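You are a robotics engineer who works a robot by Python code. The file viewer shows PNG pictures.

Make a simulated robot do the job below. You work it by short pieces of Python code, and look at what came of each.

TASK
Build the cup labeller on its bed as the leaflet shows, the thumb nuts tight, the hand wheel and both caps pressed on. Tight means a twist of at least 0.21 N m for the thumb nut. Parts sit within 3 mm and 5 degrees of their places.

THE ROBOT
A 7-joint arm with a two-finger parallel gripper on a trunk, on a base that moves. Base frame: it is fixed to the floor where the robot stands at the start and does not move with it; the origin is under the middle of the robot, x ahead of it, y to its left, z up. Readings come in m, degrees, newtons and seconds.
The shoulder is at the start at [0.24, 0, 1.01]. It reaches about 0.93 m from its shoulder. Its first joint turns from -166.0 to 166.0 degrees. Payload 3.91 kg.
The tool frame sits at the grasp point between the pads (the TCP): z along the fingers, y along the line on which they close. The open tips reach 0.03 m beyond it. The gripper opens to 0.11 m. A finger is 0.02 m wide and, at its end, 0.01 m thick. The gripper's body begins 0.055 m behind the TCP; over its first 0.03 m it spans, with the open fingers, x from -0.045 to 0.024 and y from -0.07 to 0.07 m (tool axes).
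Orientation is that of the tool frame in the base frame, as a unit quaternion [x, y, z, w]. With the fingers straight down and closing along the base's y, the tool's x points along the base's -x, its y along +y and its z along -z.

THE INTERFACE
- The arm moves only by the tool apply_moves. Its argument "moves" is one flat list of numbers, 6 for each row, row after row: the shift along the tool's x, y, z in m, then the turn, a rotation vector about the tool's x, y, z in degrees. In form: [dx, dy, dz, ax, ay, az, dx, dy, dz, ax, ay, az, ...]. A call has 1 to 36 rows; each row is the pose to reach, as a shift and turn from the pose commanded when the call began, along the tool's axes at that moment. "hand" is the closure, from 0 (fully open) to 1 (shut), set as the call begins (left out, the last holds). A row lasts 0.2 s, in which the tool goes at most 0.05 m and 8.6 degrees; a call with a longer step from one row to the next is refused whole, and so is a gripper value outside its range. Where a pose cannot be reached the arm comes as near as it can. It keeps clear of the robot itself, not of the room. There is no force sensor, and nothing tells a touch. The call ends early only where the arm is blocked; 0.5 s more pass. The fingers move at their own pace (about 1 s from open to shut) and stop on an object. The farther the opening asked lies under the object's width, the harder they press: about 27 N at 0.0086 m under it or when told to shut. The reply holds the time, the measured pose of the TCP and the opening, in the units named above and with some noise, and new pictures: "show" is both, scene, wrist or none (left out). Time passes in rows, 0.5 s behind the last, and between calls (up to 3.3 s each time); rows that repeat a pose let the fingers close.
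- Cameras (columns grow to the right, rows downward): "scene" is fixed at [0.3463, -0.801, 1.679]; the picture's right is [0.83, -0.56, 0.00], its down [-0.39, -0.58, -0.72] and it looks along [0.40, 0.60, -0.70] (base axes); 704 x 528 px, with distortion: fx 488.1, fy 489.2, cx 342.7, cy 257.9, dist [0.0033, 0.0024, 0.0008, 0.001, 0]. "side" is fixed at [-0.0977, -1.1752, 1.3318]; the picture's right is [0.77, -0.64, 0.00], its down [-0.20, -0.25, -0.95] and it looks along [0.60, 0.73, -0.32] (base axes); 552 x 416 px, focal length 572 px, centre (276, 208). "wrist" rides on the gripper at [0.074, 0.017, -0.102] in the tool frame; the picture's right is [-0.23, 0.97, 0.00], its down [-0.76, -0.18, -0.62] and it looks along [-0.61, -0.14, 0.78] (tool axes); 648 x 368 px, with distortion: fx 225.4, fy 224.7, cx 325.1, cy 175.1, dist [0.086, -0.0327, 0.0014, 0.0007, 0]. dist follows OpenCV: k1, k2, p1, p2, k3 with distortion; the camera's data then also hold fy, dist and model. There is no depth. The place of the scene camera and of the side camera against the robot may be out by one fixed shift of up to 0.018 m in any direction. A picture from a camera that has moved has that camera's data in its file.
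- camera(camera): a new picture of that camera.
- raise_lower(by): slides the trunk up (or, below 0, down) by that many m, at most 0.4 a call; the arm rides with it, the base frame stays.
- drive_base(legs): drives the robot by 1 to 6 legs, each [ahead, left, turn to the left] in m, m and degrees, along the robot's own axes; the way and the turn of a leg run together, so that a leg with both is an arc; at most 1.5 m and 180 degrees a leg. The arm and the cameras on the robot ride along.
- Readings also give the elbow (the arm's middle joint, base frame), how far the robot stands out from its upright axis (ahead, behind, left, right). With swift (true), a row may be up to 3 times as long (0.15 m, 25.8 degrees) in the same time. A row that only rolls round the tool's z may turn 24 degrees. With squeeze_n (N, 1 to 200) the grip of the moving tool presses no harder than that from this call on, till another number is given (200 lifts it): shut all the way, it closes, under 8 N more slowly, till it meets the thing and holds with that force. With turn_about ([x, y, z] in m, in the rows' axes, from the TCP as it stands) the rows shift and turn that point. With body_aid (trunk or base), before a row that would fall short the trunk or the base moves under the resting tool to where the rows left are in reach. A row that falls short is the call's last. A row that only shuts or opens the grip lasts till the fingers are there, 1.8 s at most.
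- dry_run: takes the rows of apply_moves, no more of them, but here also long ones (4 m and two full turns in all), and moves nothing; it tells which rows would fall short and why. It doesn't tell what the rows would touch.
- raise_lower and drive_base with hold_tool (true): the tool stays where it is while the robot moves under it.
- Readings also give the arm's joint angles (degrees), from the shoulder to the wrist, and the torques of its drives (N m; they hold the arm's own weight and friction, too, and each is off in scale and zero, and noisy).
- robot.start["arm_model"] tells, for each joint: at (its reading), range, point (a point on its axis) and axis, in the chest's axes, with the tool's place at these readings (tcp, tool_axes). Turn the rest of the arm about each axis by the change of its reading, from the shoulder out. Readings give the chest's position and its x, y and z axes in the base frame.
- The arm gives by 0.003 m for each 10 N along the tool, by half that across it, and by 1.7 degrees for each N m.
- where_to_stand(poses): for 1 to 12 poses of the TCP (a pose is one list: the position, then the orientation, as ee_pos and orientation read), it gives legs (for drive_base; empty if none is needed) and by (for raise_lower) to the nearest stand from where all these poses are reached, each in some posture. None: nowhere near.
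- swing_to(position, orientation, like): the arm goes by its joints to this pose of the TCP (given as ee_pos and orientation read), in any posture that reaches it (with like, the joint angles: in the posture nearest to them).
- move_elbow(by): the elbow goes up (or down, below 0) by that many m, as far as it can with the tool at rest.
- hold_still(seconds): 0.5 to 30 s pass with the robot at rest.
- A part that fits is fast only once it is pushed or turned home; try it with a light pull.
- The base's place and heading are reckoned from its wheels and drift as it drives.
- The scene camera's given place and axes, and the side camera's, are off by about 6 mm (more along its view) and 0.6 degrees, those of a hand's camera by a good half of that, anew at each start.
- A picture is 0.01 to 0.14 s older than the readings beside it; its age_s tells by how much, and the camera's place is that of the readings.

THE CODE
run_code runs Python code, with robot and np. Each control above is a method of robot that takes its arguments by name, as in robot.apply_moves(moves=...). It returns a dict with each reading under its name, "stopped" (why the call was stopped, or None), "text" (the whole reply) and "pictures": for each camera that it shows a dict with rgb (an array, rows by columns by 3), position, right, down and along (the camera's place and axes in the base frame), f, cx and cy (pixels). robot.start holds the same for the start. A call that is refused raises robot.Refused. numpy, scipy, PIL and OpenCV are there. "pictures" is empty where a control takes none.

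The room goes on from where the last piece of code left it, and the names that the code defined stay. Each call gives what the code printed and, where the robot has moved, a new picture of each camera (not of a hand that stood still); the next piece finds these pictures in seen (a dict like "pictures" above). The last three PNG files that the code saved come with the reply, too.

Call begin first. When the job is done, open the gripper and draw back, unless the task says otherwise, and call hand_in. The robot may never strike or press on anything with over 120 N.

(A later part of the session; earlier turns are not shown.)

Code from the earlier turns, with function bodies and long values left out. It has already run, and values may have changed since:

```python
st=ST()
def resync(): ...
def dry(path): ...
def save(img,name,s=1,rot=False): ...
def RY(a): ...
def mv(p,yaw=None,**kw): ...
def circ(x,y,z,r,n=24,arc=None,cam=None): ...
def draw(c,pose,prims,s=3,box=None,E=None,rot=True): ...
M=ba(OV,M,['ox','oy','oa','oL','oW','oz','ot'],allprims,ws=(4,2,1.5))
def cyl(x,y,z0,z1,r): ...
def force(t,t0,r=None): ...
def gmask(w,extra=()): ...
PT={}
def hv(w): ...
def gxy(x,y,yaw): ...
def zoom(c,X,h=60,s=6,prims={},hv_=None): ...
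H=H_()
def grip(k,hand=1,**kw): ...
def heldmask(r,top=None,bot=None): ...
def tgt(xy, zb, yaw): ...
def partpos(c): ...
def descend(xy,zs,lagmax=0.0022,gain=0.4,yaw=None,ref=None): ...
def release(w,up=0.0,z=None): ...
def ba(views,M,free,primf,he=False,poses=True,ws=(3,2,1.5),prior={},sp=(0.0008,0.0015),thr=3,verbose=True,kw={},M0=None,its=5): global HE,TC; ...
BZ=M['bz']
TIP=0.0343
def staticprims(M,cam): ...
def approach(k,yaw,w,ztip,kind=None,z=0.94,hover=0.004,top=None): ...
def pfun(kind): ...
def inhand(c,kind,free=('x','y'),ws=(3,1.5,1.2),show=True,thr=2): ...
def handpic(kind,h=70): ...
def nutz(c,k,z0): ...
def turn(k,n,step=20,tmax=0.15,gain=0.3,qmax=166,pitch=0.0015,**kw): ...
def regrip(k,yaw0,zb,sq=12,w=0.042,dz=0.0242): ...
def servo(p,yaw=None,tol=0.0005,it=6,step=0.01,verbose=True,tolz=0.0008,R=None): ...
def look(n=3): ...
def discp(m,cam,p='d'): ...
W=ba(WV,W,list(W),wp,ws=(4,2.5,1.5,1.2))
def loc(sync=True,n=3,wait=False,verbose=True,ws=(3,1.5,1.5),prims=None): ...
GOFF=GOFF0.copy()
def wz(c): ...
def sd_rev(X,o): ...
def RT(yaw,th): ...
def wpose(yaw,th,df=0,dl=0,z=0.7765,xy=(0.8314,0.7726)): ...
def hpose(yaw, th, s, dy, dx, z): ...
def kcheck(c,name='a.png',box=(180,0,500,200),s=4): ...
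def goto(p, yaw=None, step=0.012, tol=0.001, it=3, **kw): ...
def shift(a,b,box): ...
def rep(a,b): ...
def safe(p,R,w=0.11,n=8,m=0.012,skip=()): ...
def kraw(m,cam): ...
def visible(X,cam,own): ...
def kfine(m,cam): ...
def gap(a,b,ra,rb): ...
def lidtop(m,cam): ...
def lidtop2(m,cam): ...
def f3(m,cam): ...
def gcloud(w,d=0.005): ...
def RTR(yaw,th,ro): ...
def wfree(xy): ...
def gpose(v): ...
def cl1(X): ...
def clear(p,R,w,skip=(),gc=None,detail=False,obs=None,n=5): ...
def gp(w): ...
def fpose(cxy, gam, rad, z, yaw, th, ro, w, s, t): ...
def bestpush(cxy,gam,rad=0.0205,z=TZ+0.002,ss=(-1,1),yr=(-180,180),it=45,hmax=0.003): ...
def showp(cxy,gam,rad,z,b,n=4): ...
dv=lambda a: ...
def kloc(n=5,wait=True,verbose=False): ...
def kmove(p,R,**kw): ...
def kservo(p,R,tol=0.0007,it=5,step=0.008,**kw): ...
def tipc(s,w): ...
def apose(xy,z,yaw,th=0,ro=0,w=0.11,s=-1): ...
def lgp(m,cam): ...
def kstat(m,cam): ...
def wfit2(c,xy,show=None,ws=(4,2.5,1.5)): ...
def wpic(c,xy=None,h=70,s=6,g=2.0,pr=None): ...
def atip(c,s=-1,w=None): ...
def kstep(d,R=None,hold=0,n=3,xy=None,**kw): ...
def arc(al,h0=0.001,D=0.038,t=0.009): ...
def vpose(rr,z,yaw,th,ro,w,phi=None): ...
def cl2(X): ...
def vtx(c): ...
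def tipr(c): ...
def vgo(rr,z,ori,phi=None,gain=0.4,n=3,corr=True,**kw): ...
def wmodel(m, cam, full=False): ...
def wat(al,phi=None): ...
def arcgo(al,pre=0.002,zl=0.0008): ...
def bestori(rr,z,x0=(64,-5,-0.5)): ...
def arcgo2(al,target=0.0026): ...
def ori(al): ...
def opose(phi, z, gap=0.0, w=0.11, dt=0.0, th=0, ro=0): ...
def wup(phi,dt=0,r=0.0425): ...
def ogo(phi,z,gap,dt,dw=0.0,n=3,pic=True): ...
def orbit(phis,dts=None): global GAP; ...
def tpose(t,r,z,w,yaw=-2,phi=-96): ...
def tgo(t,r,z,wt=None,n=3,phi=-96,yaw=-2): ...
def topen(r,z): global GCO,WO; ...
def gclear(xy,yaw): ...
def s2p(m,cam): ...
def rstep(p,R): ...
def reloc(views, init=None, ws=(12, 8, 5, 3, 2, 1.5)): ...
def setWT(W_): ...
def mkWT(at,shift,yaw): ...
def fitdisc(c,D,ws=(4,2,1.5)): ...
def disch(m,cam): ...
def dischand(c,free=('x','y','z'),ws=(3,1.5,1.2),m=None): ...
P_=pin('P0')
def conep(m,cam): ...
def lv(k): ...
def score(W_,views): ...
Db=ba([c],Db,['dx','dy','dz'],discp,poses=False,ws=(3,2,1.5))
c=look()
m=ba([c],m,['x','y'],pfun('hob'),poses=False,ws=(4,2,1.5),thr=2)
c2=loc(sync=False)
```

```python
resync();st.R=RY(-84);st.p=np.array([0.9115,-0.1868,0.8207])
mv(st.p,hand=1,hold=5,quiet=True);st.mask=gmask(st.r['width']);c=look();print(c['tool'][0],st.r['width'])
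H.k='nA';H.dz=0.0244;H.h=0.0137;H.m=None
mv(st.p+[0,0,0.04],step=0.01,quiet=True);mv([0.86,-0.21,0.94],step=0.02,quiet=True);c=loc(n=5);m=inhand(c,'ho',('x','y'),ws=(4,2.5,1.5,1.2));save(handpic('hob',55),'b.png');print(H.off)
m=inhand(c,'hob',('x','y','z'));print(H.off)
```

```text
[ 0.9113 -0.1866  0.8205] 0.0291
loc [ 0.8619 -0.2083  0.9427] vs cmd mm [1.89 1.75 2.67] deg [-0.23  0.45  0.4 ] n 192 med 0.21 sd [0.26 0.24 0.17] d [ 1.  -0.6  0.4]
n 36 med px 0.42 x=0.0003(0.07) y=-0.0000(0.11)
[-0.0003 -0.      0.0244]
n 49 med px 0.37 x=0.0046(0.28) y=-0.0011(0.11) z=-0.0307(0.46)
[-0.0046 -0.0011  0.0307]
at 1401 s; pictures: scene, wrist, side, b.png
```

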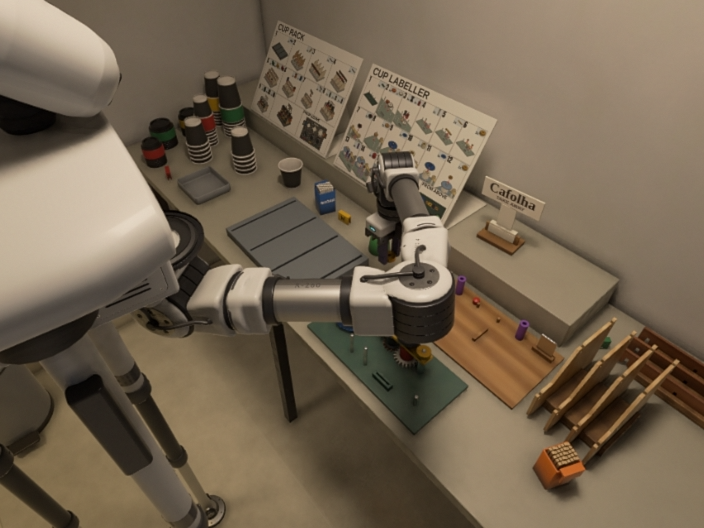

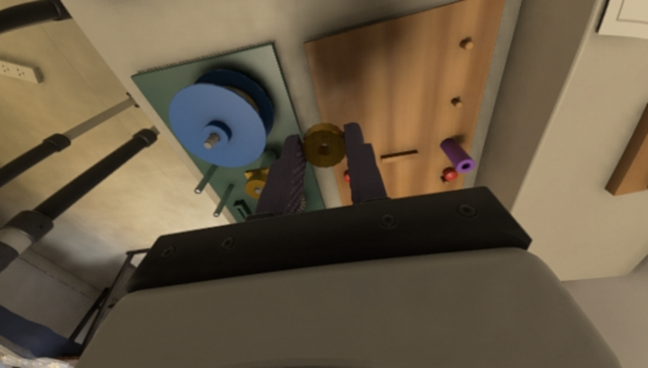

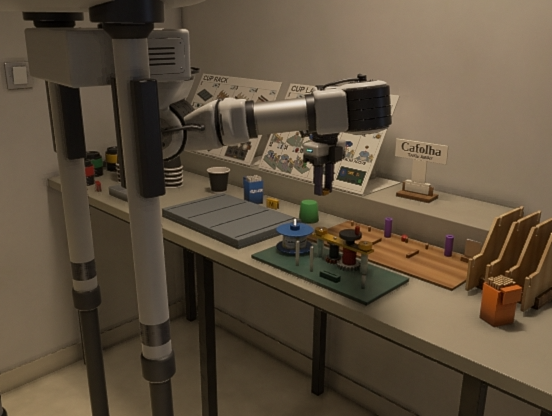

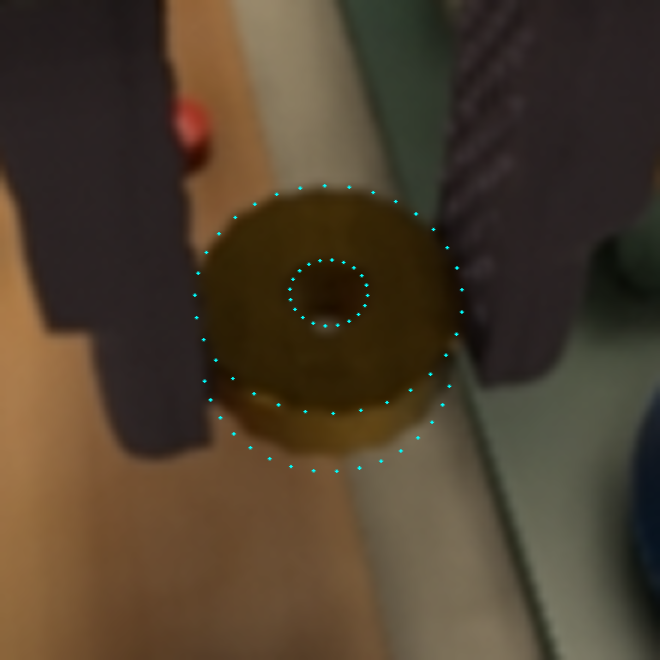

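```python
H.m=None;m=inhand(c,'ho',('x','y'),ws=(4,2.5,1.5,1.2));heldmask(0.016)
T=tgt(P_,P_[2]+0.02,40);mv([T[0],T[1],0.945],-20,quiet=True);mv([T[0],T[1],0.945],40);c=loc()
mv(T,step=0.012,quiet=True);c=loc();c=servo(tgt(P_,P_[2]+0.003,40));print((partpos(c)-P_)*1e3)
save(draw(c,c['pose'],staticprims(M,c['pose'][0]),2,E=c['E']),'b.png')
st.t0=np.array(st.r['joint torques'])
ok=descend(P_,BZ+np.array([0.084,0.082,0.080,0.078,0.076,0.0745,0.073,0.072,0.071,0.070]),lagmax=0.0018)
```

```text
n 36 med px 0.42 x=0.0003(0.07) y=-0.0000(0.11)
t 1404.6 p [ 0.7525 -0.2251  0.9424] err mm [-1.3 -0.8 -2.6] deg [ 0.5 -0.3 -0.1] w 0.0291 q [59.7, 93.9, -90.8, 132.3, -87.8, 86.4, -148.0] 
loc [ 0.7543 -0.2246  0.9434] vs cmd mm [ 0.54 -0.3  -1.64] deg [ 0.4  -0.21 -0.44] n 148 med 0.18 sd [0.21 0.38 0.39] d [ 0.1 -0.1  1.7]
loc [ 0.7539 -0.2242  0.9283] vs cmd mm [0.12 0.17 0.48] deg [-0.12  0.01  0.37] n 137 med 0.15 sd [0.19 0.3  0.24] d [ 1.8  0.2 -0. ]
servo 3 err [ 0.08 -0.2  -0.7 ] [-0.16  0.02 -0.13] n 124 med 0.15 d [ 1.5 -0.5  0.7]
[ 0.0687 -0.3052  2.3003]
cmd 84.0 is 83.0 lag -1.0 xy [ 0.09 -0.63] F [ 0.2 -1.2  0.2] n 124
cmd 82.0 is 80.9 lag -1.1 xy [-0.02 -0.3 ] F [ 0.3 -0.4  0.4] n 122
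cmd 80.0 is 77.8 lag -2.2 xy [-1.4   0.37] F [ 0.3 -0.6  0.3] n 88
cmd 78.0 is 77.3 lag -0.7 xy [ 0.72 -0.28] F [0.4 1.1 0.4] n 121
cmd 76.0 is 74.5 lag -1.5 xy [ 1.57 -0.2 ] F [-1.8  1.   1.1] n 102
cmd 74.5 is 74.4 lag -0.1 xy [ 0.94 -0.28] F [0.1 0.2 1.1] n 117
cmd 73.0 is 71.9 lag -1.1 xy [0.39 0.11] F [ 1.  -1.7  1.1] n 114
cmd 72.0 is 71.8 lag -0.2 xy [0.39 0.09] F [ 3.9  2.3 -0.7] n 112
cmd 71.0 is 71.9 lag 0.9 xy [0.43 0.08] F [2.8 2.1 4.1] n 112
cmd 70.0 is 71.5 lag 1.5 xy [0.52 0.2 ] F [7.2 3.4 5.8] n 112
at 1413 s; pictures: scene, wrist, side, b.png
```

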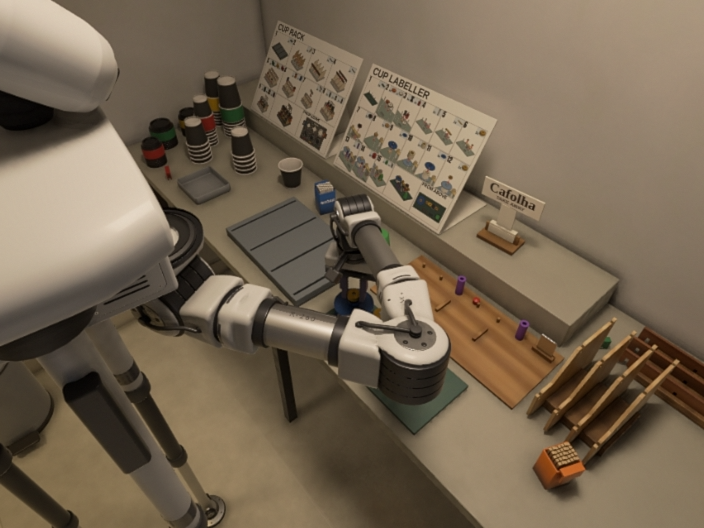

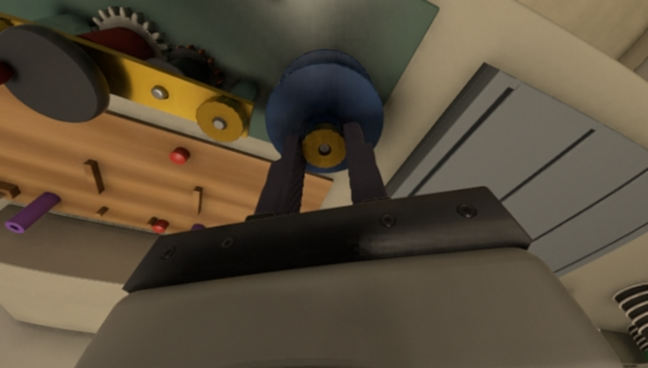

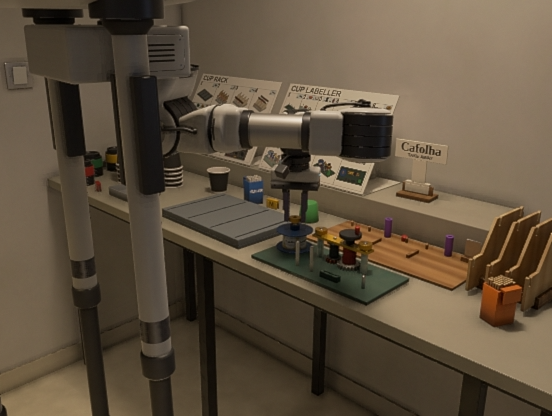

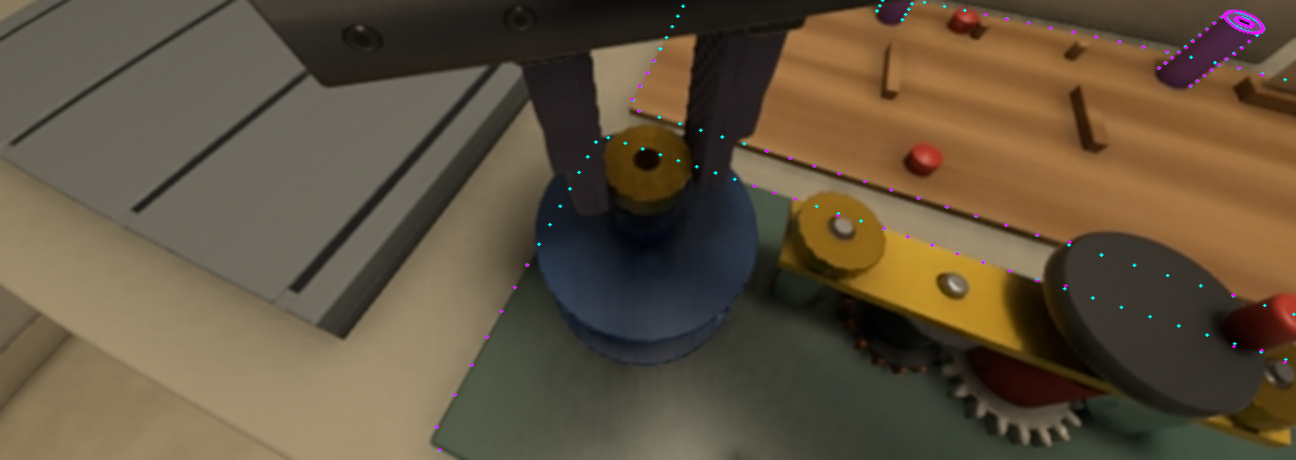

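```python
print(st.prims.__name__)
def p0prims(M,cam):
    o=staticprims(M,cam);d=discp(Db,cam);o['df']=d['df'];o['dn']=d['dn'];o['n1']=circ(M['P1x'],M['P1y'],N1z,PT['nC']['r'],24);return o
N1z=nutz(st.c,'P1',BZ+0.0707);print((N1z-BZ)*1e3)
st.prims=p0prims
mv(st.p+[0,0,0.0015],quiet=True);c=loc(sync=False);st.c=c;print((partpos(c)-[*P_[:2],BZ])*1e3,force(st.r['joint torques'],st.t0)[:3])
print(turn('P0',16,step=20,pitch=0.00125))
```

```text
Traceback (most recent call last):
  File "code198", line 1, in <module>
    print(st.prims.__name__)
          ^^^^^^^^^^^^^^^^^
AttributeError: 'NoneType' object has no attribute '__name__'. Did you mean: '__ne__'?
at 1413 s; pictures: none, as the robot has not moved
```

```python
def p0prims(M,cam):
    o=staticprims(M,cam);d=discp(Db,cam);o['df']=d['df'];o['dn']=d['dn'];o['n1']=circ(M['P1x'],M['P1y'],N1z,PT['nC']['r'],24);return o
N1z=nutz(st.c,'P1',BZ+0.0707);print((N1z-BZ)*1e3)
st.prims=p0prims
mv(st.p+[0,0,0.0015],quiet=True);c=loc(sync=False);st.c=c;print((partpos(c)-[*P_[:2],BZ])*1e3,force(st.r['joint torques'],st.t0)[:3])
print(turn('P0',16,step=20,pitch=0.00125))
```

```text
70.0925500272045
loc [ 0.7537 -0.2244  0.8967] vs cmd mm [-0.06 -0.06  0.38] deg [ 0.12 -0.4  -0.08] n 168 med 0.19 sd [0.1  0.14 0.14] d [ 0.4 -0.3  0.7]
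[ 0.2044  0.0171 71.8785] [4.2087 5.3894 1.1809]
yaw 20 (0.4) z 71.82 nut 71.2 xy [-0.6 -0. ] t7 -0.07 F [7.4 3.  2.1] w 0.0287 kn 10.0 1.2 q7 -127.9
yaw 0 (0.7) z 71.28 nut 71.1 xy [-0.6 -0. ] t7 -0.02 F [2.6 6.  1.6] w 0.0285 kn 9.4 1.0 q7 -108.4
yaw -20 (0.7) z 71.95 nut 71.3 xy [-0.6  0.4] t7 -0.07 F [3.  5.1 1.3] w 0.0285 kn 8.2 0.9 q7 -88.5
yaw -40 (0.9) z 72.00 nut 71.3 xy [-0.2  0.6] t7 -0.11 F [0.5 2.7 0.2] w 0.0285 kn 7.8 1.3 q7 -68.4
yaw -60 (0.8) z 71.82 nut 71.2 xy [-0.1  0.4] t7 -0.04 F [ 1.6  5.5 -0.7] w 0.0285 kn 6.5 0.8 q7 -48.8
yaw -80 (1.0) z 71.77 nut 71.0 xy [-0.   0.6] t7 -0.1 F [3.5 5.1 2.4] w 0.0285 kn 6.3 0.8 q7 -28.5
yaw -100 (0.8) z 71.66 nut 71.0 xy [-0.   0.4] t7 -0.04 F [6.  7.8 1.5] w 0.0285 kn 6.2 1.1 q7 -9.0
yaw -120 (1.0) z 71.31 nut 71.0 xy [0.  0.3] t7 -0.12 F [5.8 7.4 3.8] w 0.0285 kn 6.4 0.5 q7 10.8
yaw -140 (0.9) z 70.67 nut 70.1 xy [0.1 0.3] t7 -0.11 F [5.8 7.  1.5] w 0.0285 kn 6.8 0.9 q7 30.6
yaw -160 (0.6) z 70.97 nut 70.0 xy [0.3 0.5] t7 -0.05 F [8.8 6.3 2. ] w 0.0285 kn 7.3 1.1 q7 50.6
yaw -180 (0.8) z 71.28 nut 70.4 xy [0.5 0.2] t7 -0.06 F [8.3 5.5 4.1] w 0.0285 kn 6.4 1.0 q7 70.3
yaw -200 (0.8) z 70.25 nut 69.7 xy [0.3 0.2] t7 -0.12 F [6.9 3.9 1.6] w 0.0285 kn 6.5 1.0 q7 90.2
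yaw -220 (0.7) z 71.10 nut 69.9 xy [ 0.4 -0.2] t7 -0.07 F [9.3 5.8 1.9] w 0.0285 kn 7.3 0.5 q7 109.5
yaw -240 (0.5) z 71.22 nut 70.6 xy [ 0.3 -0.2] t7 -0.07 F [10.   3.   1.7] w 0.0285 kn 6.2 0.8 q7 130.0
yaw -260 (0.6) z 71.29 nut 71.6 xy [ 0.2 -0.4] t7 -0.07 F [6.8 2.3 3. ] w 0.0285 kn 5.7 0.7 q7 149.6
wrist end
end
at 1427 s; pictures: scene, wrist, side
```

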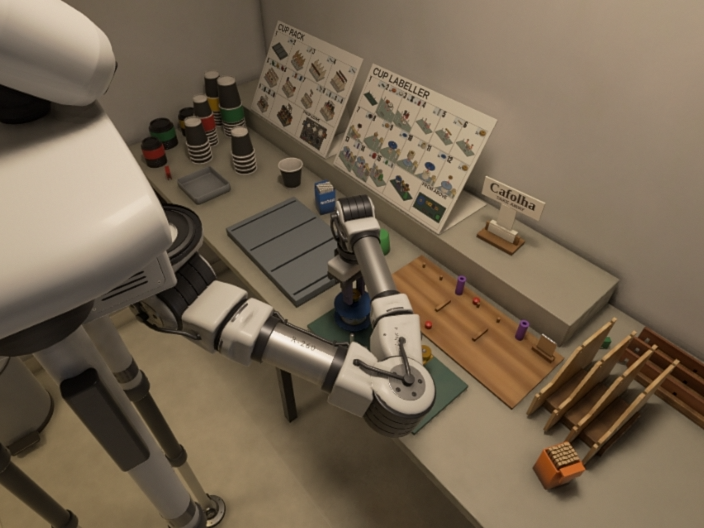

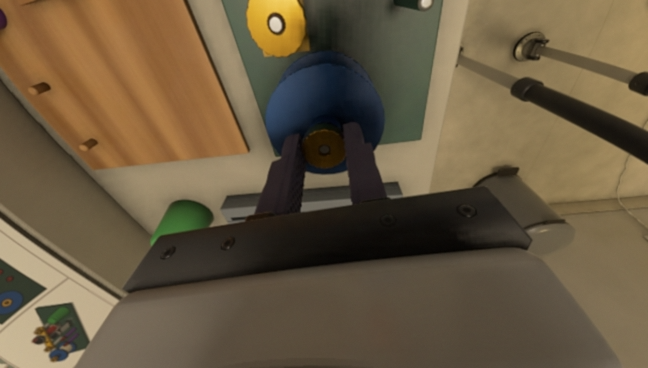

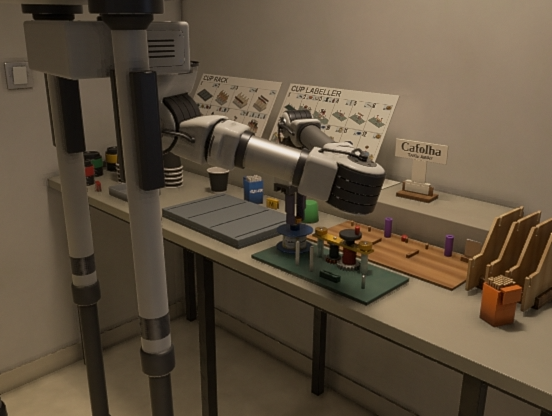

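```python
print(st.r['elbow'])
mv(st.p,hand=hv(0.044),hold=3,quiet=True);st.mask=gmask(st.r['width'],[cyl(0,0,0.02,0.037,0.016)]);c=loc(verbose=False)
regrip('P0',45,BZ+0.0706,sq=14,w=0.044);print(st.r['elbow'],st.r['joint angles'])
```

```text
[0.6094, -0.5502, 1.0634]
servo 2 err [ 0.12 -0.05  0.21] [0.35 0.01 0.14] n 112 med 0.41 d [ 0.2 -0.5  0.1]
nut bottom 70.89 32
w 0.0286 off [0.0001 0.0001 0.0247] kn 1.6 1.5
[0.6227, -0.552, 1.1604] [58.5, 92.6, -99.7, 131.4, -94.3, 81.0, -152.7]
at 1444 s; pictures: scene, wrist, side
```

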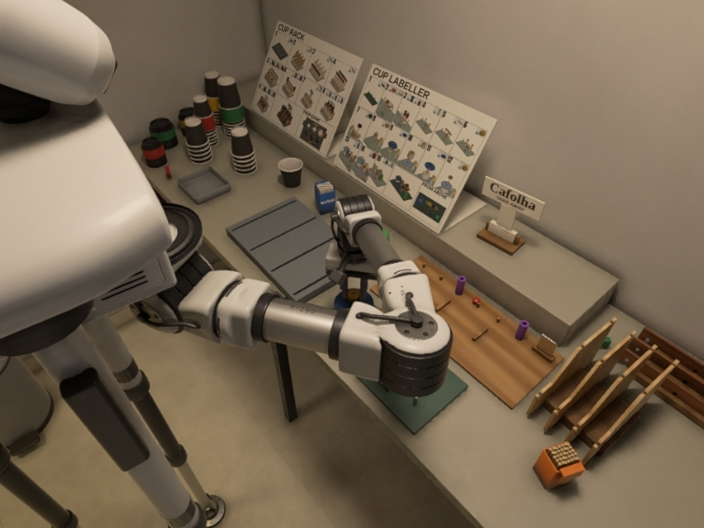

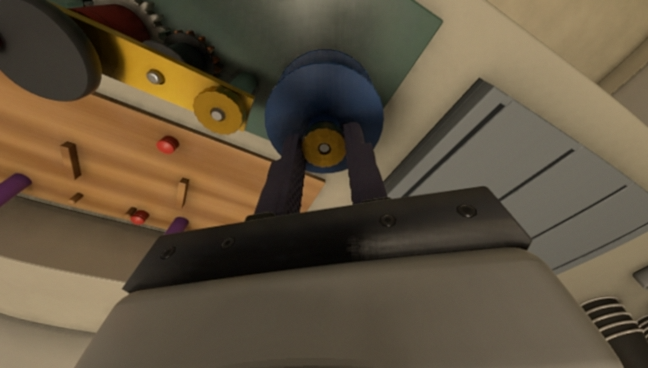

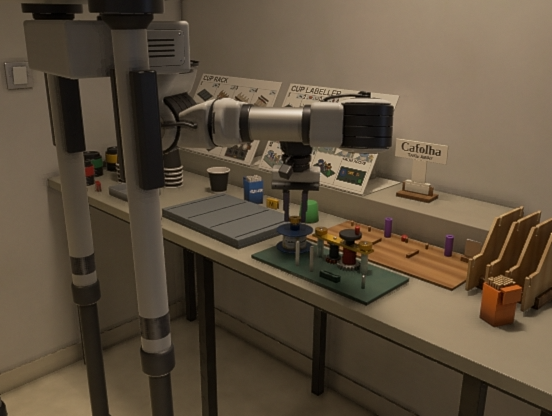

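```python
def n1prims(M,cam):
    o=staticprims(M,cam);o['n1']=circ(M['P1x'],M['P1y'],N1z,PT['nC']['r'],24);return o
c=loc(sync=False,prims=n1prims);Dn=ba([c],Db,['dx','dy','dz'],lambda m,cam:{k:v for k,v in discp(m,cam).items() if k in('df','dn')},poses=False,ws=(2,1.5));print([(Dn[k]-Db[k])*1e3 for k in('dx','dy','dz')])
save(draw(c,c['pose'],p0prims(M,c['pose'][0]),2,E=c['E']),'b.png')
st.prims=n1prims;st.c=c
print(turn('P0',16,step=20,pitch=0.00125))
```

```text
loc [ 0.7544 -0.2242  0.8961] vs cmd mm [ 0.22 -0.03  0.8 ] deg [0.19 0.14 0.05] n 81 med 0.18 sd [0.13 0.18 0.13] d [ 0.6 -1.1  0.8]
n 32 med px 0.42 dx=0.7542(0.09) dy=-0.2238(0.10) dz=0.8532(0.36)
[np.float64(0.28183991146712994), np.float64(0.2030597624422814), np.float64(-1.5474552210652526)]
yaw 25 (0.3) z 70.97 nut 69.3 xy [-3.2  2.2] t7 -0.04 F [-1.6  1.4  3.2] w 0.0285 kn 2.6 1.0 q7 -132.9
yaw 5 (-0.1) z 70.55 nut 70.0 xy [-0.2  0.1] t7 -0.02 F [-2.3  4.3  2.6] w 0.0286 kn 3.2 1.1 q7 -112.6
yaw -15 (0.2) z 71.40 nut 70.4 xy [-0.4  0.3] t7 -0.08 F [-1.5  1.1  4.4] w 0.0285 kn 4.2 1.5 q7 -93.0
yaw -35 (0.1) z 70.85 nut 69.8 xy [0.  0.2] t7 -0.02 F [-1.8  3.5  3.2] w 0.0286 kn 4.5 1.0 q7 -73.2
yaw -55 (0.3) z 70.76 nut 70.3 xy [ 0.4 -0.1] t7 -0.05 F [-2.   4.5 -0.9] w 0.0286 kn 3.9 1.0 q7 -53.1
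yaw -75 (0.2) z 70.67 nut 70.3 xy [ 0.4 -0.3] t7 0.0 F [-3.8  2.3 -0.7] w 0.0286 kn 4.0 1.0 q7 -33.1
yaw -95 (0.5) z 70.65 nut 68.1 xy [-0.2  1.6] t7 -0.07 F [-0.6  4.   2.2] w 0.0285 kn 10.0 0.3 q7 -13.2
yaw -115 (0.3) z 69.87 nut 69.3 xy [-0.2 -0.4] t7 -0.07 F [-1.9  3.  -0.1] w 0.0286 kn -4.6 0.9 q7 7.0
yaw -135 (0.1) z 69.59 nut 68.9 xy [-0.2 -0.5] t7 0.0 F [-1.4  5.3  0.4] w 0.0285 kn -2.6 0.4 q7 26.9
yaw -155 (0.2) z 69.69 nut 68.6 xy [-0.1 -0. ] t7 -0.07 F [-2.8  0.9  0.7] w 0.0285 kn -8.7 0.3 q7 47.0
yaw -175 (0.8) z 69.93 nut 68.9 xy [-0.2  0.1] t7 -0.09 F [-4.   3.8  0.4] w 0.0285 kn 7.9 0.1 q7 66.8
yaw -195 (0.3) z 69.77 nut 69.6 xy [-0.3  0. ] t7 -0.06 F [-3.6  2.6  0.2] w 0.0285 kn 6.5 0.8 q7 87.0
yaw -215 (0.5) z 69.93 nut 69.0 xy [-0.2  0.2] t7 -0.01 F [-0.6  3.9  0.4] w 0.0285 kn -8.3 0.4 q7 106.6
yaw -235 (0.1) z 70.00 nut 70.1 xy [0.  0.2] t7 0.0 F [-0.5  4.1 -0. ] w 0.0285 kn 5.9 0.6 q7 126.9
yaw -255 (0.5) z 70.28 nut 70.9 xy [0.  0.2] t7 -0.06 F [-2.2  2.2  0.4] w 0.0286 kn 6.3 1.1 q7 146.7
wrist end
end
at 1458 s; pictures: scene, wrist, side, b.png
```

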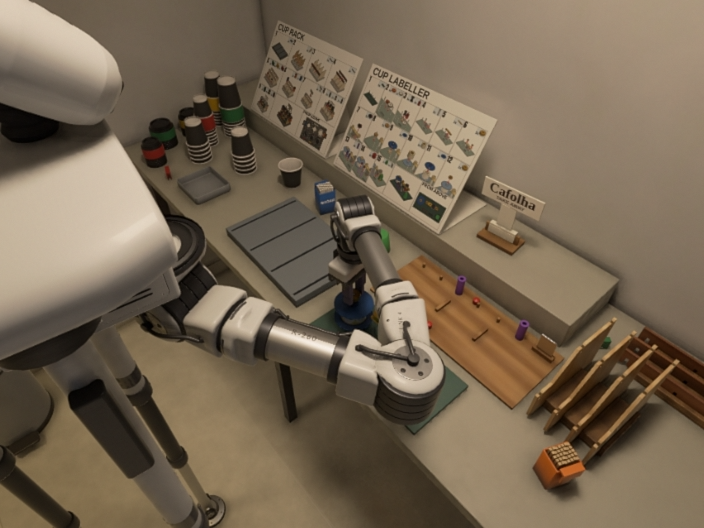

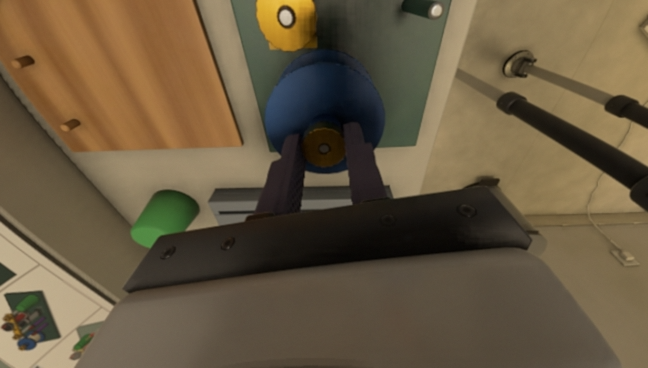

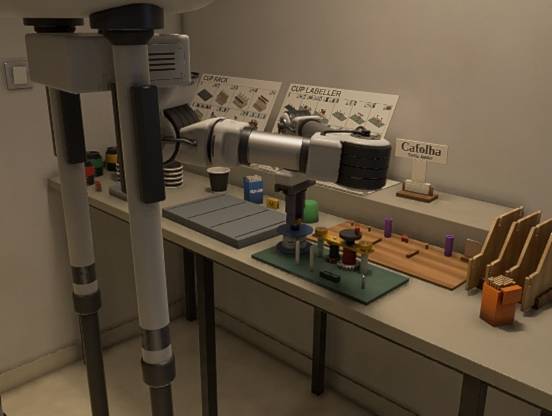

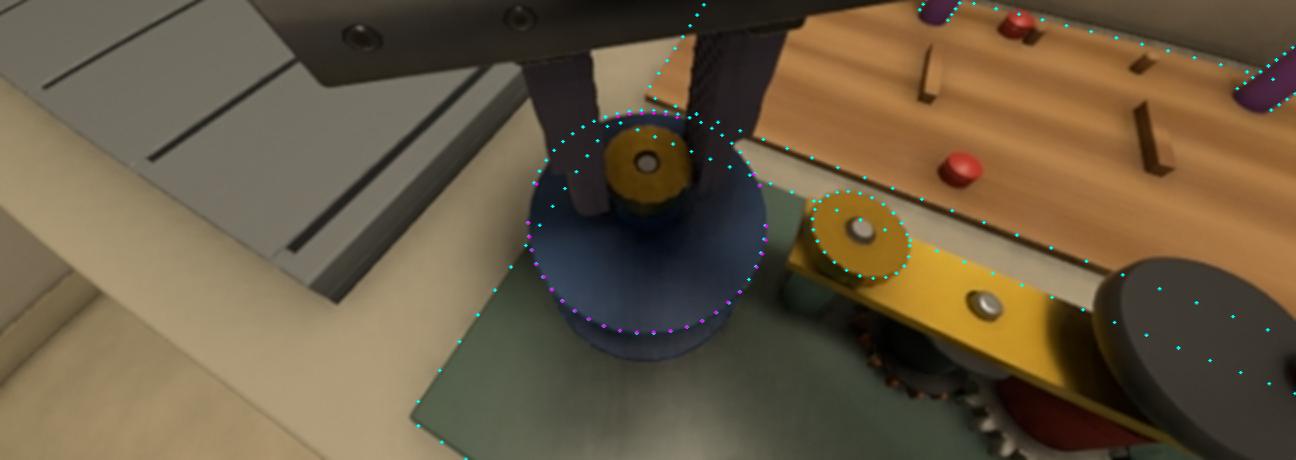

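```python
Db['dz']-=0.0006;Db['dx']+=0.0001;st.prims=p0prims
for zb in (0.0698,0.0688):
    regrip('P0',42,BZ+zb,sq=14,w=0.044)
    r_=turn('P0',16,step=20,pitch=0.00125,tmax=0.12);print(r_)
    if r_!='end': break
```

```text
servo 6 err [-0.52 -0.03  0.58] [-0.11  0.18 -0.16] n 132 med 0.22 d [ 0.7 -0.2  0. ]
nut bottom 69.89 32
w 0.0287 off [0.0001 0.0001 0.0247] kn 8.6 1.7
yaw 22 (0.2) z 69.22 nut 68.9 xy [-2.3  1.1] t7 -0.02 F [-2.5  1.3  2.2] w 0.0287 kn 7.2 1.3 q7 -130.3
yaw 2 (0.1) z 70.32 nut 69.7 xy [-0.3  0.3] t7 -0.1 F [-1.7  3.4  3.5] w 0.0287 kn 6.9 1.5 q7 -110.1
yaw -18 (0.6) z 69.93 nut 69.1 xy [-0.1  0.4] t7 -0.06 F [-0.2  4.8  2.8] w 0.0287 kn 5.9 1.7 q7 -90.1
yaw -38 (0.3) z 69.87 nut 68.7 xy [-0.4  0.3] t7 -0.08 F [-1.3  2.3  1.4] w 0.0287 kn 6.2 1.6 q7 -70.0
yaw -58 (0.6) z 69.79 nut 69.1 xy [0.4 0.3] t7 -0.08 F [-1.5  7.1  1.8] w 0.0287 kn 5.5 1.4 q7 -50.2
yaw -78 (0.2) z 69.68 nut 69.1 xy [0.2 0.1] t7 -0.03 F [2.1 4.5 3.1] w 0.0287 kn 4.9 0.9 q7 -29.9
yaw -98 (0.6) z 69.51 nut 68.9 xy [0.1 0. ] t7 -0.07 F [1.8 3.1 1.9] w 0.0287 kn 5.7 0.5 q7 -10.1
yaw -118 (0.3) z 69.10 nut 68.6 xy [-0.  -0.1] t7 -0.09 F [-2.6  2.5  3.5] w 0.0287 kn 1.1 0.1 q7 10.0
yaw -138 (0.2) z 68.61 nut 67.7 xy [-0.2 -0. ] t7 -0.03 F [-1.2  2.7  3. ] w 0.0287 kn 5.2 0.9 q7 29.6
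yaw -158 (0.1) z 68.79 nut 68.1 xy [-0.1  0.2] t7 -0.02 F [-2.4  2.7  0.5] w 0.0287 kn 5.6 0.8 q7 49.9
yaw -178 (0.6) z 69.03 nut 68.4 xy [0.1 0.1] t7 -0.06 F [-4.   1.3  3.7] w 0.0287 kn 5.8 0.6 q7 69.5
yaw -198 (0.3) z 68.98 nut 68.2 xy [0.  0.1] t7 -0.05 F [1.  2.9 0.1] w 0.0287 kn -4.3 0.5 q7 89.8
yaw -218 (0.6) z 68.80 nut 67.7 xy [0.1 0. ] t7 -0.08 F [-0.1  2.7  0.4] w 0.0286 kn 4.9 0.5 q7 109.7
yaw -238 (0.5) z 68.98 nut 69.1 xy [0.1 0.1] t7 -0.08 F [-0.8  0.8  0.8] w 0.0286 kn 3.0 0.5 q7 130.0
yaw -258 (0.5) z 68.98 nut 69.6 xy [0.  0.2] t7 -0.09 F [-1.8 -0.   3.2] w 0.0286 kn 3.5 0.6 q7 150.0
wrist end
end
servo 3 err [-0.09 -0.04 -0.49] [-0.04 -0.01  0.09] n 122 med 0.20 d [-0.2 -1.3  1.1]
nut bottom 68.89 32
w 0.0288 off [0.0001 0.0001 0.0235] kn 5.3 1.5
yaw 22 (0.5) z 68.99 nut 68.4 xy [-0.3  0. ] t7 -0.11 F [ 3.3  4.1 -0.4] w 0.0288 kn 5.5 1.3 q7 -130.1
yaw 2 (0.5) z 68.53 nut 68.0 xy [-0.1  0.1] t7 -0.05 F [1.3 5.2 2.1] w 0.0288 kn 5.7 1.4 q7 -110.3
yaw -18 (0.5) z 69.03 nut 68.2 xy [0.  0.2] t7 -0.05 F [1.3 4.9 2.3] w 0.0288 kn 5.6 1.3 q7 -90.0
yaw -38 (0.2) z 69.14 nut 68.2 xy [0.1 0.2] t7 -0.01 F [ 4.5  5.1 -0.1] w 0.0288 kn 4.8 1.6 q7 -69.8
yaw -58 (0.5) z 68.74 nut 67.8 xy [0.2 0.3] t7 -0.11 F [ 2.2  6.1 -0.3] w 0.0288 kn 5.0 1.6 q7 -49.9
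yaw -78 (-0.0) z 68.94 nut 68.1 xy [0.2 0.2] t7 -0.07 F [0.5 5.2 3. ] w 0.0288 kn 5.0 1.1 q7 -30.0
yaw -98 (0.5) z 68.78 nut 67.7 xy [0.2 0.1] t7 -0.06 F [ 2.8  4.2 -0.3] w 0.0289 kn 5.5 0.6 q7 -10.1
yaw -118 (0.2) z 68.42 nut 67.5 xy [-0.1 -0.2] t7 -0.04 F [3.9 4.6 1.5] w 0.0288 kn -2.3 0.9 q7 9.9
yaw -138 (0.6) z 68.11 nut 66.9 xy [-0. -0.] t7 -0.08 F [2.3 4.2 2.7] w 0.0288 kn 0.7 0.8 q7 29.9
yaw -158 (0.3) z 68.04 nut 66.7 xy [-0.   0.2] t7 -0.04 F [1.3 2.4 1.9] w 0.0288 kn 2.2 0.2 q7 49.7
yaw -178 (0.3) z 68.37 nut 67.7 xy [0.1 0.2] t7 -0.04 F [2.7 4.3 2.1] w 0.0289 kn -9.8 0.4 q7 69.7
yaw -198 (0.2) z 67.38 nut 66.1 xy [-0.2  0.4] t7 -0.11 F [3.3 0.8 2.9] w 0.0288 kn 6.4 0.9 q7 90.4
yaw -218 (0.1) z 68.14 nut 67.9 xy [-0.1  0.2] t7 -0.01 F [2.1 4.  0.3] w 0.0288 kn -7.9 0.7 q7 109.7
yaw -238 (0.4) z 68.32 nut 68.2 xy [0.  0.2] t7 -0.11 F [3.3 4.9 2.3] w 0.0288 kn 7.6 1.0 q7 129.9
yaw -258 (0.3) z 68.41 nut 68.2 xy [-0.   0.1] t7 -0.04 F [1.3 2.9 0.9] w 0.0288 kn 5.1 0.9 q7 149.7
wrist end
end
at 1520 s; pictures: scene, wrist, side
```

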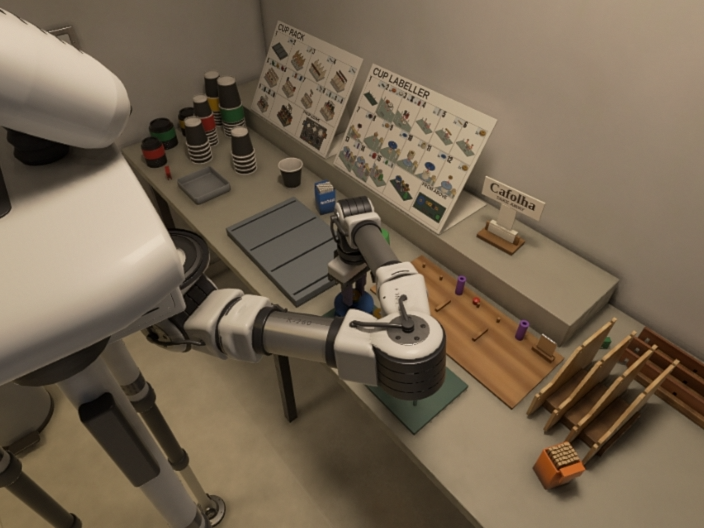

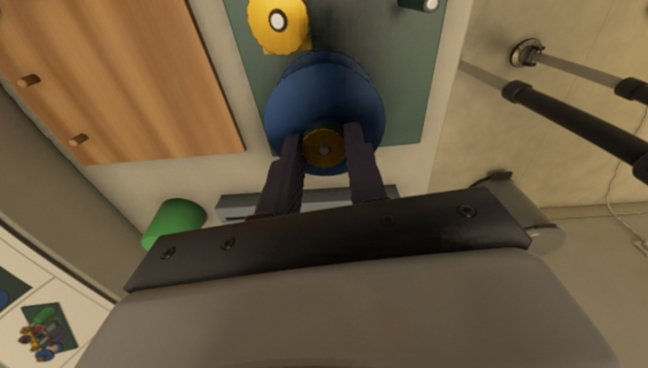

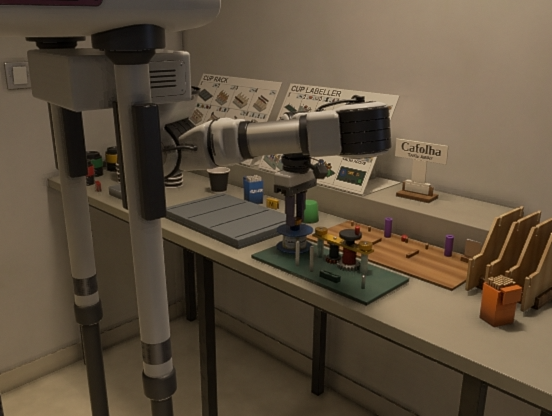

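```python
print(st.r['trunk travel left (down, up)'],st.r['chest position'])
regrip('P0',42,BZ+0.0679,sq=200,w=0.044)
r_=turn('P0',16,step=20,pitch=0.00125,tmax=0.13);print(r_)
```

```text
[-0.621, 0.061] [0.3077, -0.2612, 1.1036]
servo 1 err [-0.35  0.23  0.59] [-0.06  0.19 -0.1 ] n 115 med 0.19 d [ 0.2 -0.4 -0.4]
nut bottom 67.97 31
w 0.0283 off [0.0001 0.0001 0.0243] kn 6.2 1.1
yaw 22 (-0.0) z 67.54 nut 67.4 xy [-0.8 -0.5] t7 -0.03 F [-3.5 -1.1 -1. ] w 0.0283 kn 5.3 1.2 q7 -130.1
yaw 2 (-0.3) z 67.60 nut 67.0 xy [-1.2  0. ] t7 -0.05 F [-4.6 -0.6 -0.1] w 0.0283 kn 5.8 0.8 q7 -110.2
yaw -18 (0.1) z 68.12 nut 67.1 xy [-1.   0.7] t7 -0.04 F [-4.9 -0.4  0.3] w 0.0283 kn 5.2 0.8 q7 -90.2
yaw -38 (0.1) z 68.21 nut 67.2 xy [-0.6  0.8] t7 -0.02 F [-0.8  5.2 -0.8] w 0.0283 kn 5.9 1.1 q7 -70.2
yaw -58 (-0.0) z 67.95 nut 66.7 xy [-0.3  1. ] t7 -0.02 F [ 0.8  8.4 -1.2] w 0.0283 kn 4.6 0.7 q7 -50.2
yaw -78 (0.1) z 67.81 nut 66.8 xy [-0.1  1.1] t7 -0.11 F [-3.6  5.8 -0.6] w 0.0283 kn 5.9 0.6 q7 -30.1
yaw -98 (0.4) z 67.90 nut 66.9 xy [0.2 1.1] t7 -0.08 F [ 0.5  7.3 -0.6] w 0.0283 kn 4.0 0.7 q7 -10.0
yaw -118 (-0.1) z 67.50 nut 66.5 xy [0.5 0.9] t7 0.02 F [-0.2  7.6 -0.4] w 0.0283 kn 5.0 0.9 q7 9.8
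yaw -138 (0.2) z 67.34 nut 66.1 xy [0.7 0.8] t7 0.02 F [ 2.2  7.6 -0.4] w 0.0283 kn 5.5 1.0 q7 29.7
yaw -158 (0.0) z 67.39 nut 65.8 xy [1.  0.5] t7 0.03 F [4.  6.2 2.1] w 0.0283 kn 6.9 0.7 q7 49.8
yaw -178 (0.3) z 67.62 nut 66.1 xy [1.2 0.2] t7 0.08 F [7.  8.4 1.1] w 0.0283 kn 6.5 1.0 q7 69.5
yaw -198 (0.2) z 67.72 nut 66.6 xy [ 1.  -0.2] t7 0.12 F [ 3.3  4.6 -3.6] w 0.0283 kn 6.4 1.0 q7 89.3
tight
at 1546 s; pictures: scene, wrist, side
```

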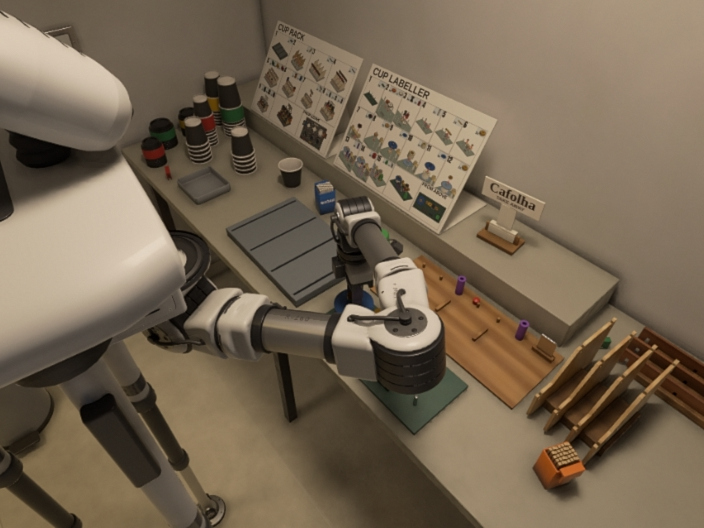

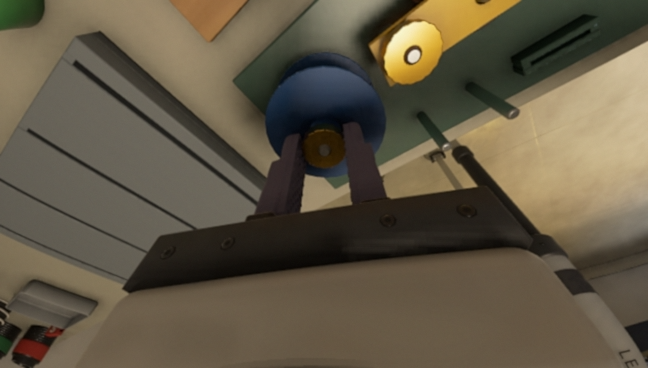

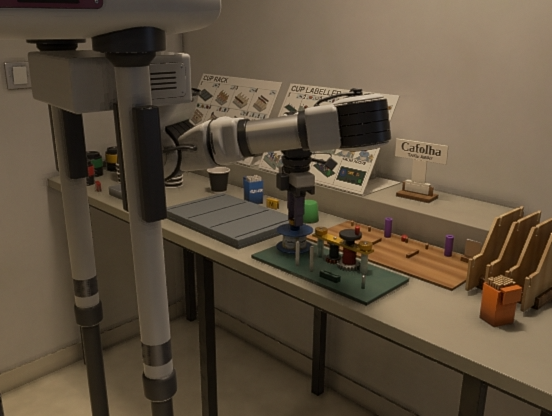

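```python
regrip('P0',10,BZ+0.0670,sq=200,w=0.044)
print('idle t7',np.mean([robot.hold_still(seconds=0.5)['joint torques'][6] for i in range(4)]))
r_=turn('P0',14,step=8,pitch=0.0005,tmax=0.31);print(r_)
```

```text
servo 0 err [ 0.1  0.5 -0.2] [-0.29 -0.03  0.16] n 156 med 0.23 d [ 1.3 -1.4  0. ]
nut bottom 66.57 32
w 0.0287 off [0.0001 0.0001 0.0241] kn -3.3 1.4
idle t7 -0.042499999999999996
yaw 2 (1.1) z 66.36 nut 66.5 xy [0.1 0.1] t7 0.11 F [-0.7  0.4 -0.1] w 0.0287 kn -2.4 1.3 q7 -110.9
yaw -6 (0.9) z 66.39 nut 66.4 xy [0.1 0.1] t7 0.14 F [-1.9  3.9 -2. ] w 0.0287 kn -2.9 1.4 q7 -102.9
yaw -14 (0.8) z 66.81 nut 66.7 xy [0.2 0.1] t7 0.13 F [ 1.2  2.9 -0.7] w 0.0287 kn -2.4 1.5 q7 -94.8
yaw -22 (1.1) z 67.10 nut 66.8 xy [0.2 0.2] t7 0.16 F [-2.2  4.5 -3. ] w 0.0287 kn -2.4 1.3 q7 -87.0
yaw -30 (0.8) z 67.20 nut 66.9 xy [0.4 0.1] t7 0.2 F [ 1.   3.7 -3.7] w 0.0287 kn -1.2 1.3 q7 -78.7
yaw -38 (1.1) z 67.17 nut 66.9 xy [0.4 0. ] t7 0.21 F [ 1.4  3.1 -0.7] w 0.0287 kn -2.1 1.3 q7 -70.9
yaw -46 (0.9) z 67.09 nut 66.7 xy [0.4 0.1] t7 0.2 F [ 0.9  2.8 -1. ] w 0.0287 kn -2.0 1.1 q7 -62.9
yaw -54 (0.9) z 66.88 nut 66.6 xy [ 0.4 -0.1] t7 0.24 F [ 0.7  3.  -1.3] w 0.0287 kn -2.2 1.1 q7 -55.1
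yaw -62 (1.1) z 66.95 nut 66.6 xy [ 0.3 -0. ] t7 0.25 F [ 0.6  2.7 -1. ] w 0.0287 kn -2.4 1.3 q7 -47.3
yaw -70 (1.2) z 67.11 nut 66.8 xy [ 0.4 -0.1] t7 0.28 F [ 0.1  6.3 -4.5] w 0.0286 kn -2.0 1.3 q7 -39.2
tight
at 1566 s; pictures: scene, wrist, side
```

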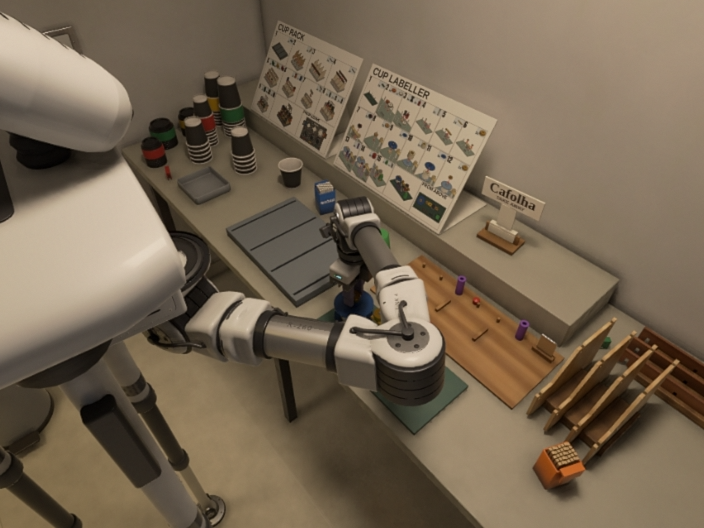

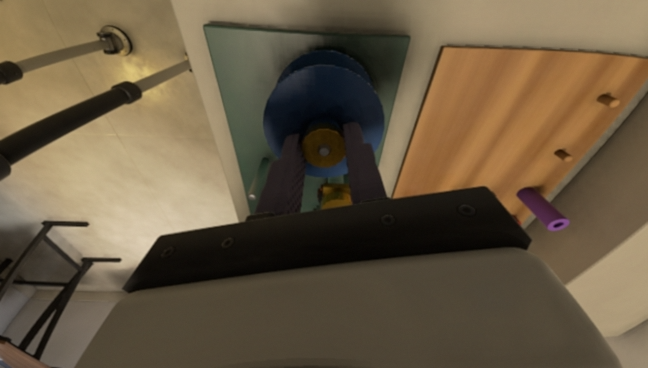

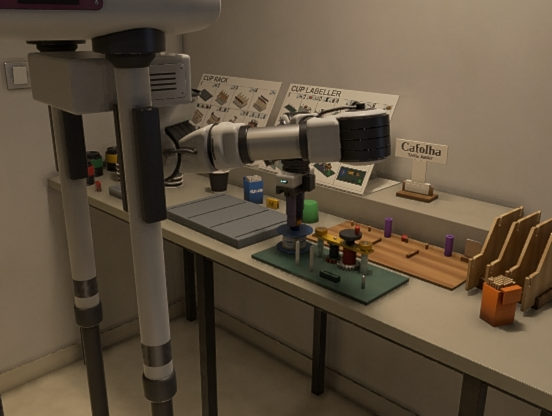

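```python
print([robot.hold_still(seconds=0.5)['joint torques'][6] for i in range(4)])
release(0.046,z=0.96);print([robot.hold_still(seconds=0.5)['joint torques'][6] for i in range(4)])
st.prims=None;GOFF[:]=[0.0016,0.0004,0]
mv([0.75,-0.27,0.96],-84,quiet=True);c=loc(ws=(5,3,1.5,1.5));save(zoom(c,[*P_[:2],BZ+0.07],100,4,{},80),'a.png')
print(st.r['elbow'],st.r['chest position'])
for k in ('u1','u2'):
  for yw in (-84,-40,-120):
    dry([([PT[k]['x'],PT[k]['y'],0.95],RY(yw)),([PT[k]['x'],PT[k]['y'],0.84],RY(yw))])
```

```text
[0.12, 0.04, 0.05, 0.02]
t 1571.2 p [ 0.7531 -0.2241  0.9604] err mm [-0.8  0.1  0.4] deg [-0.3 -0.4  0.4] w 0.0465 q [60.4, 102.2, -83.5, 131.2, -76.9, 87.0, -39.9] 
[-0.07, -0.08, -0.08, -0.06]
loc [ 0.7464 -0.2713  0.9601] vs cmd mm [-3.57 -1.29  0.13] deg [-0.13 -0.35  0.4 ] n 205 med 0.13 sd [0.2  0.2  0.14] d [ 0.6 -1.   1.2]
[0.5673, -0.5795, 1.1758] [0.3076, -0.2627, 1.0999]
every row is in reach
every row is in reach
every row is in reach
every row is in reach
every row is in reach
every row is in reach
at 1574 s; pictures: scene, wrist, side, a.png
```

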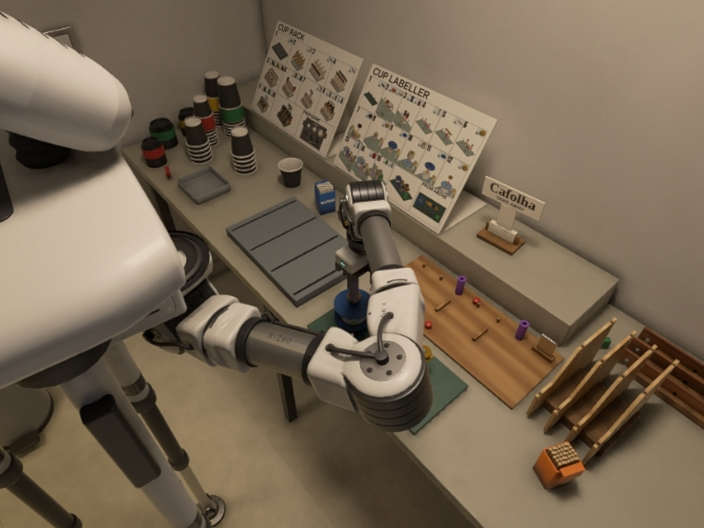

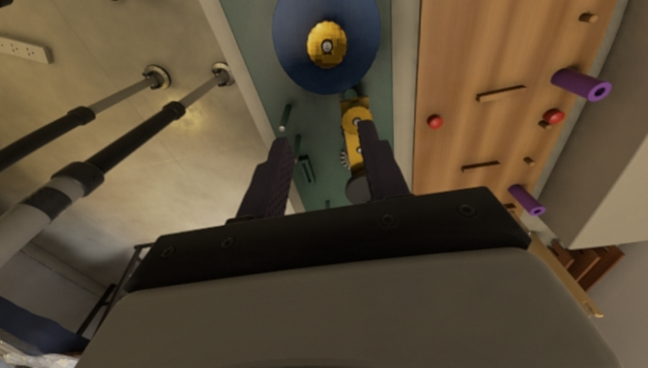

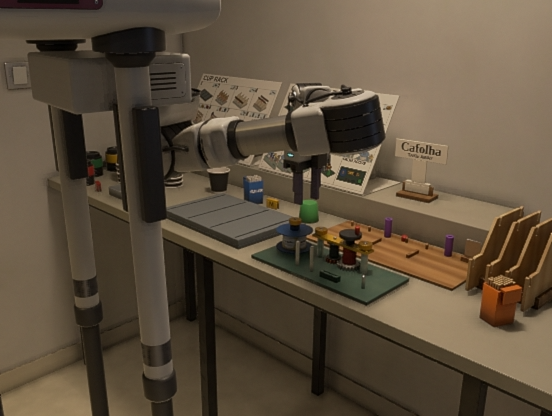

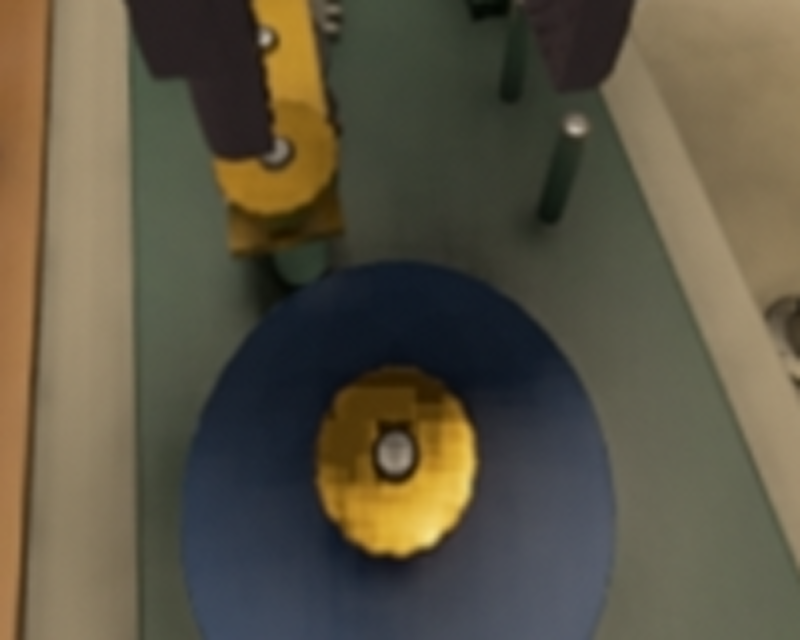

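```python
SV2=[]
for p,yw in (([0.90,-0.34,0.93],-84),([0.98,-0.36,0.93],-84),([0.99,-0.52,0.95],-84),([1.01,-0.51,0.95],-30),([1.01,-0.50,0.95],20),([1.0,-0.35,0.93],6)):
    mv(p,yw,quiet=True,step=0.03);SV2.append(loc(n=4,ws=(4,2.5,1.5,1.5)))
save(np.vstack([np.hstack([draw(v,v['pose'],{},1.4 if 0 else 1) for v in SV2[i:i+2]]) for i in (0,2,4)]),'a.png',1.4)
```

```text
loc [ 0.9026 -0.3382  0.9308] vs cmd mm [2.56 1.76 0.79] deg [-0.08  0.49  0.05] n 205 med 0.17 sd [0.2  0.15 0.12] d [ 0.7 -1.3  0.7]
loc [ 0.9787 -0.3602  0.9318] vs cmd mm [-1.35 -0.23  1.83] deg [ 0.25 -0.03  0.09] n 155 med 0.29 sd [0.19 0.17 0.24] d [ 1.4 -1.   1.6]
loc [ 0.9894 -0.5197  0.9476] vs cmd mm [-0.56  0.28 -2.37] deg [-0.28 -0.29  0.04] n 144 med 0.30 sd [0.22 0.24 0.23] d [-0.1  0.   1.1]
loc [ 1.0109 -0.5099  0.9507] vs cmd mm [0.91 0.08 0.74] deg [ 0.18  0.1  -0.1 ] n 101 med 0.19 sd [0.31 0.29 0.23] d [-0.1 -0.1 -0.3]
EXTRA {'out of reach, approached as far as the arm can': 'row 5 (row 5: joint 7 at its end (1 is at the shoulder); short by 0.001 m and 5.0 degrees)'}
t 1582.3 p [ 1.0092 -0.5047  0.949 ] err mm [-0.8 -4.7 -1. ] deg [  0.   -0.  -19.4] w 0.0465 q [50.8, 92.7, -85.4, 59.4, -90.0, 95.3, -172.6] 
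Traceback (most recent call last):
  File "code206", line 3, in <module>
    mv(p,yw,quiet=True,step=0.03);SV2.append(loc(n=4,ws=(4,2.5,1.5,1.5)))
    ~~^^^^^^^^^^^^^^^^^^^^^^^^^^^
  File "code15", line 10, in mv
    r=go(yawpath(np.array(p,float),yaw),**kw); st.yaw=yaw
  File "code9", line 15, in go
    brief(); resync(); raise RuntimeError('stopped/short')
                       ^^^^^^^^^^^^^^^^^^^^^^^^^^^^^^^^^^^
RuntimeError: stopped/short
at 1582 s; pictures: scene, wrist, side
```

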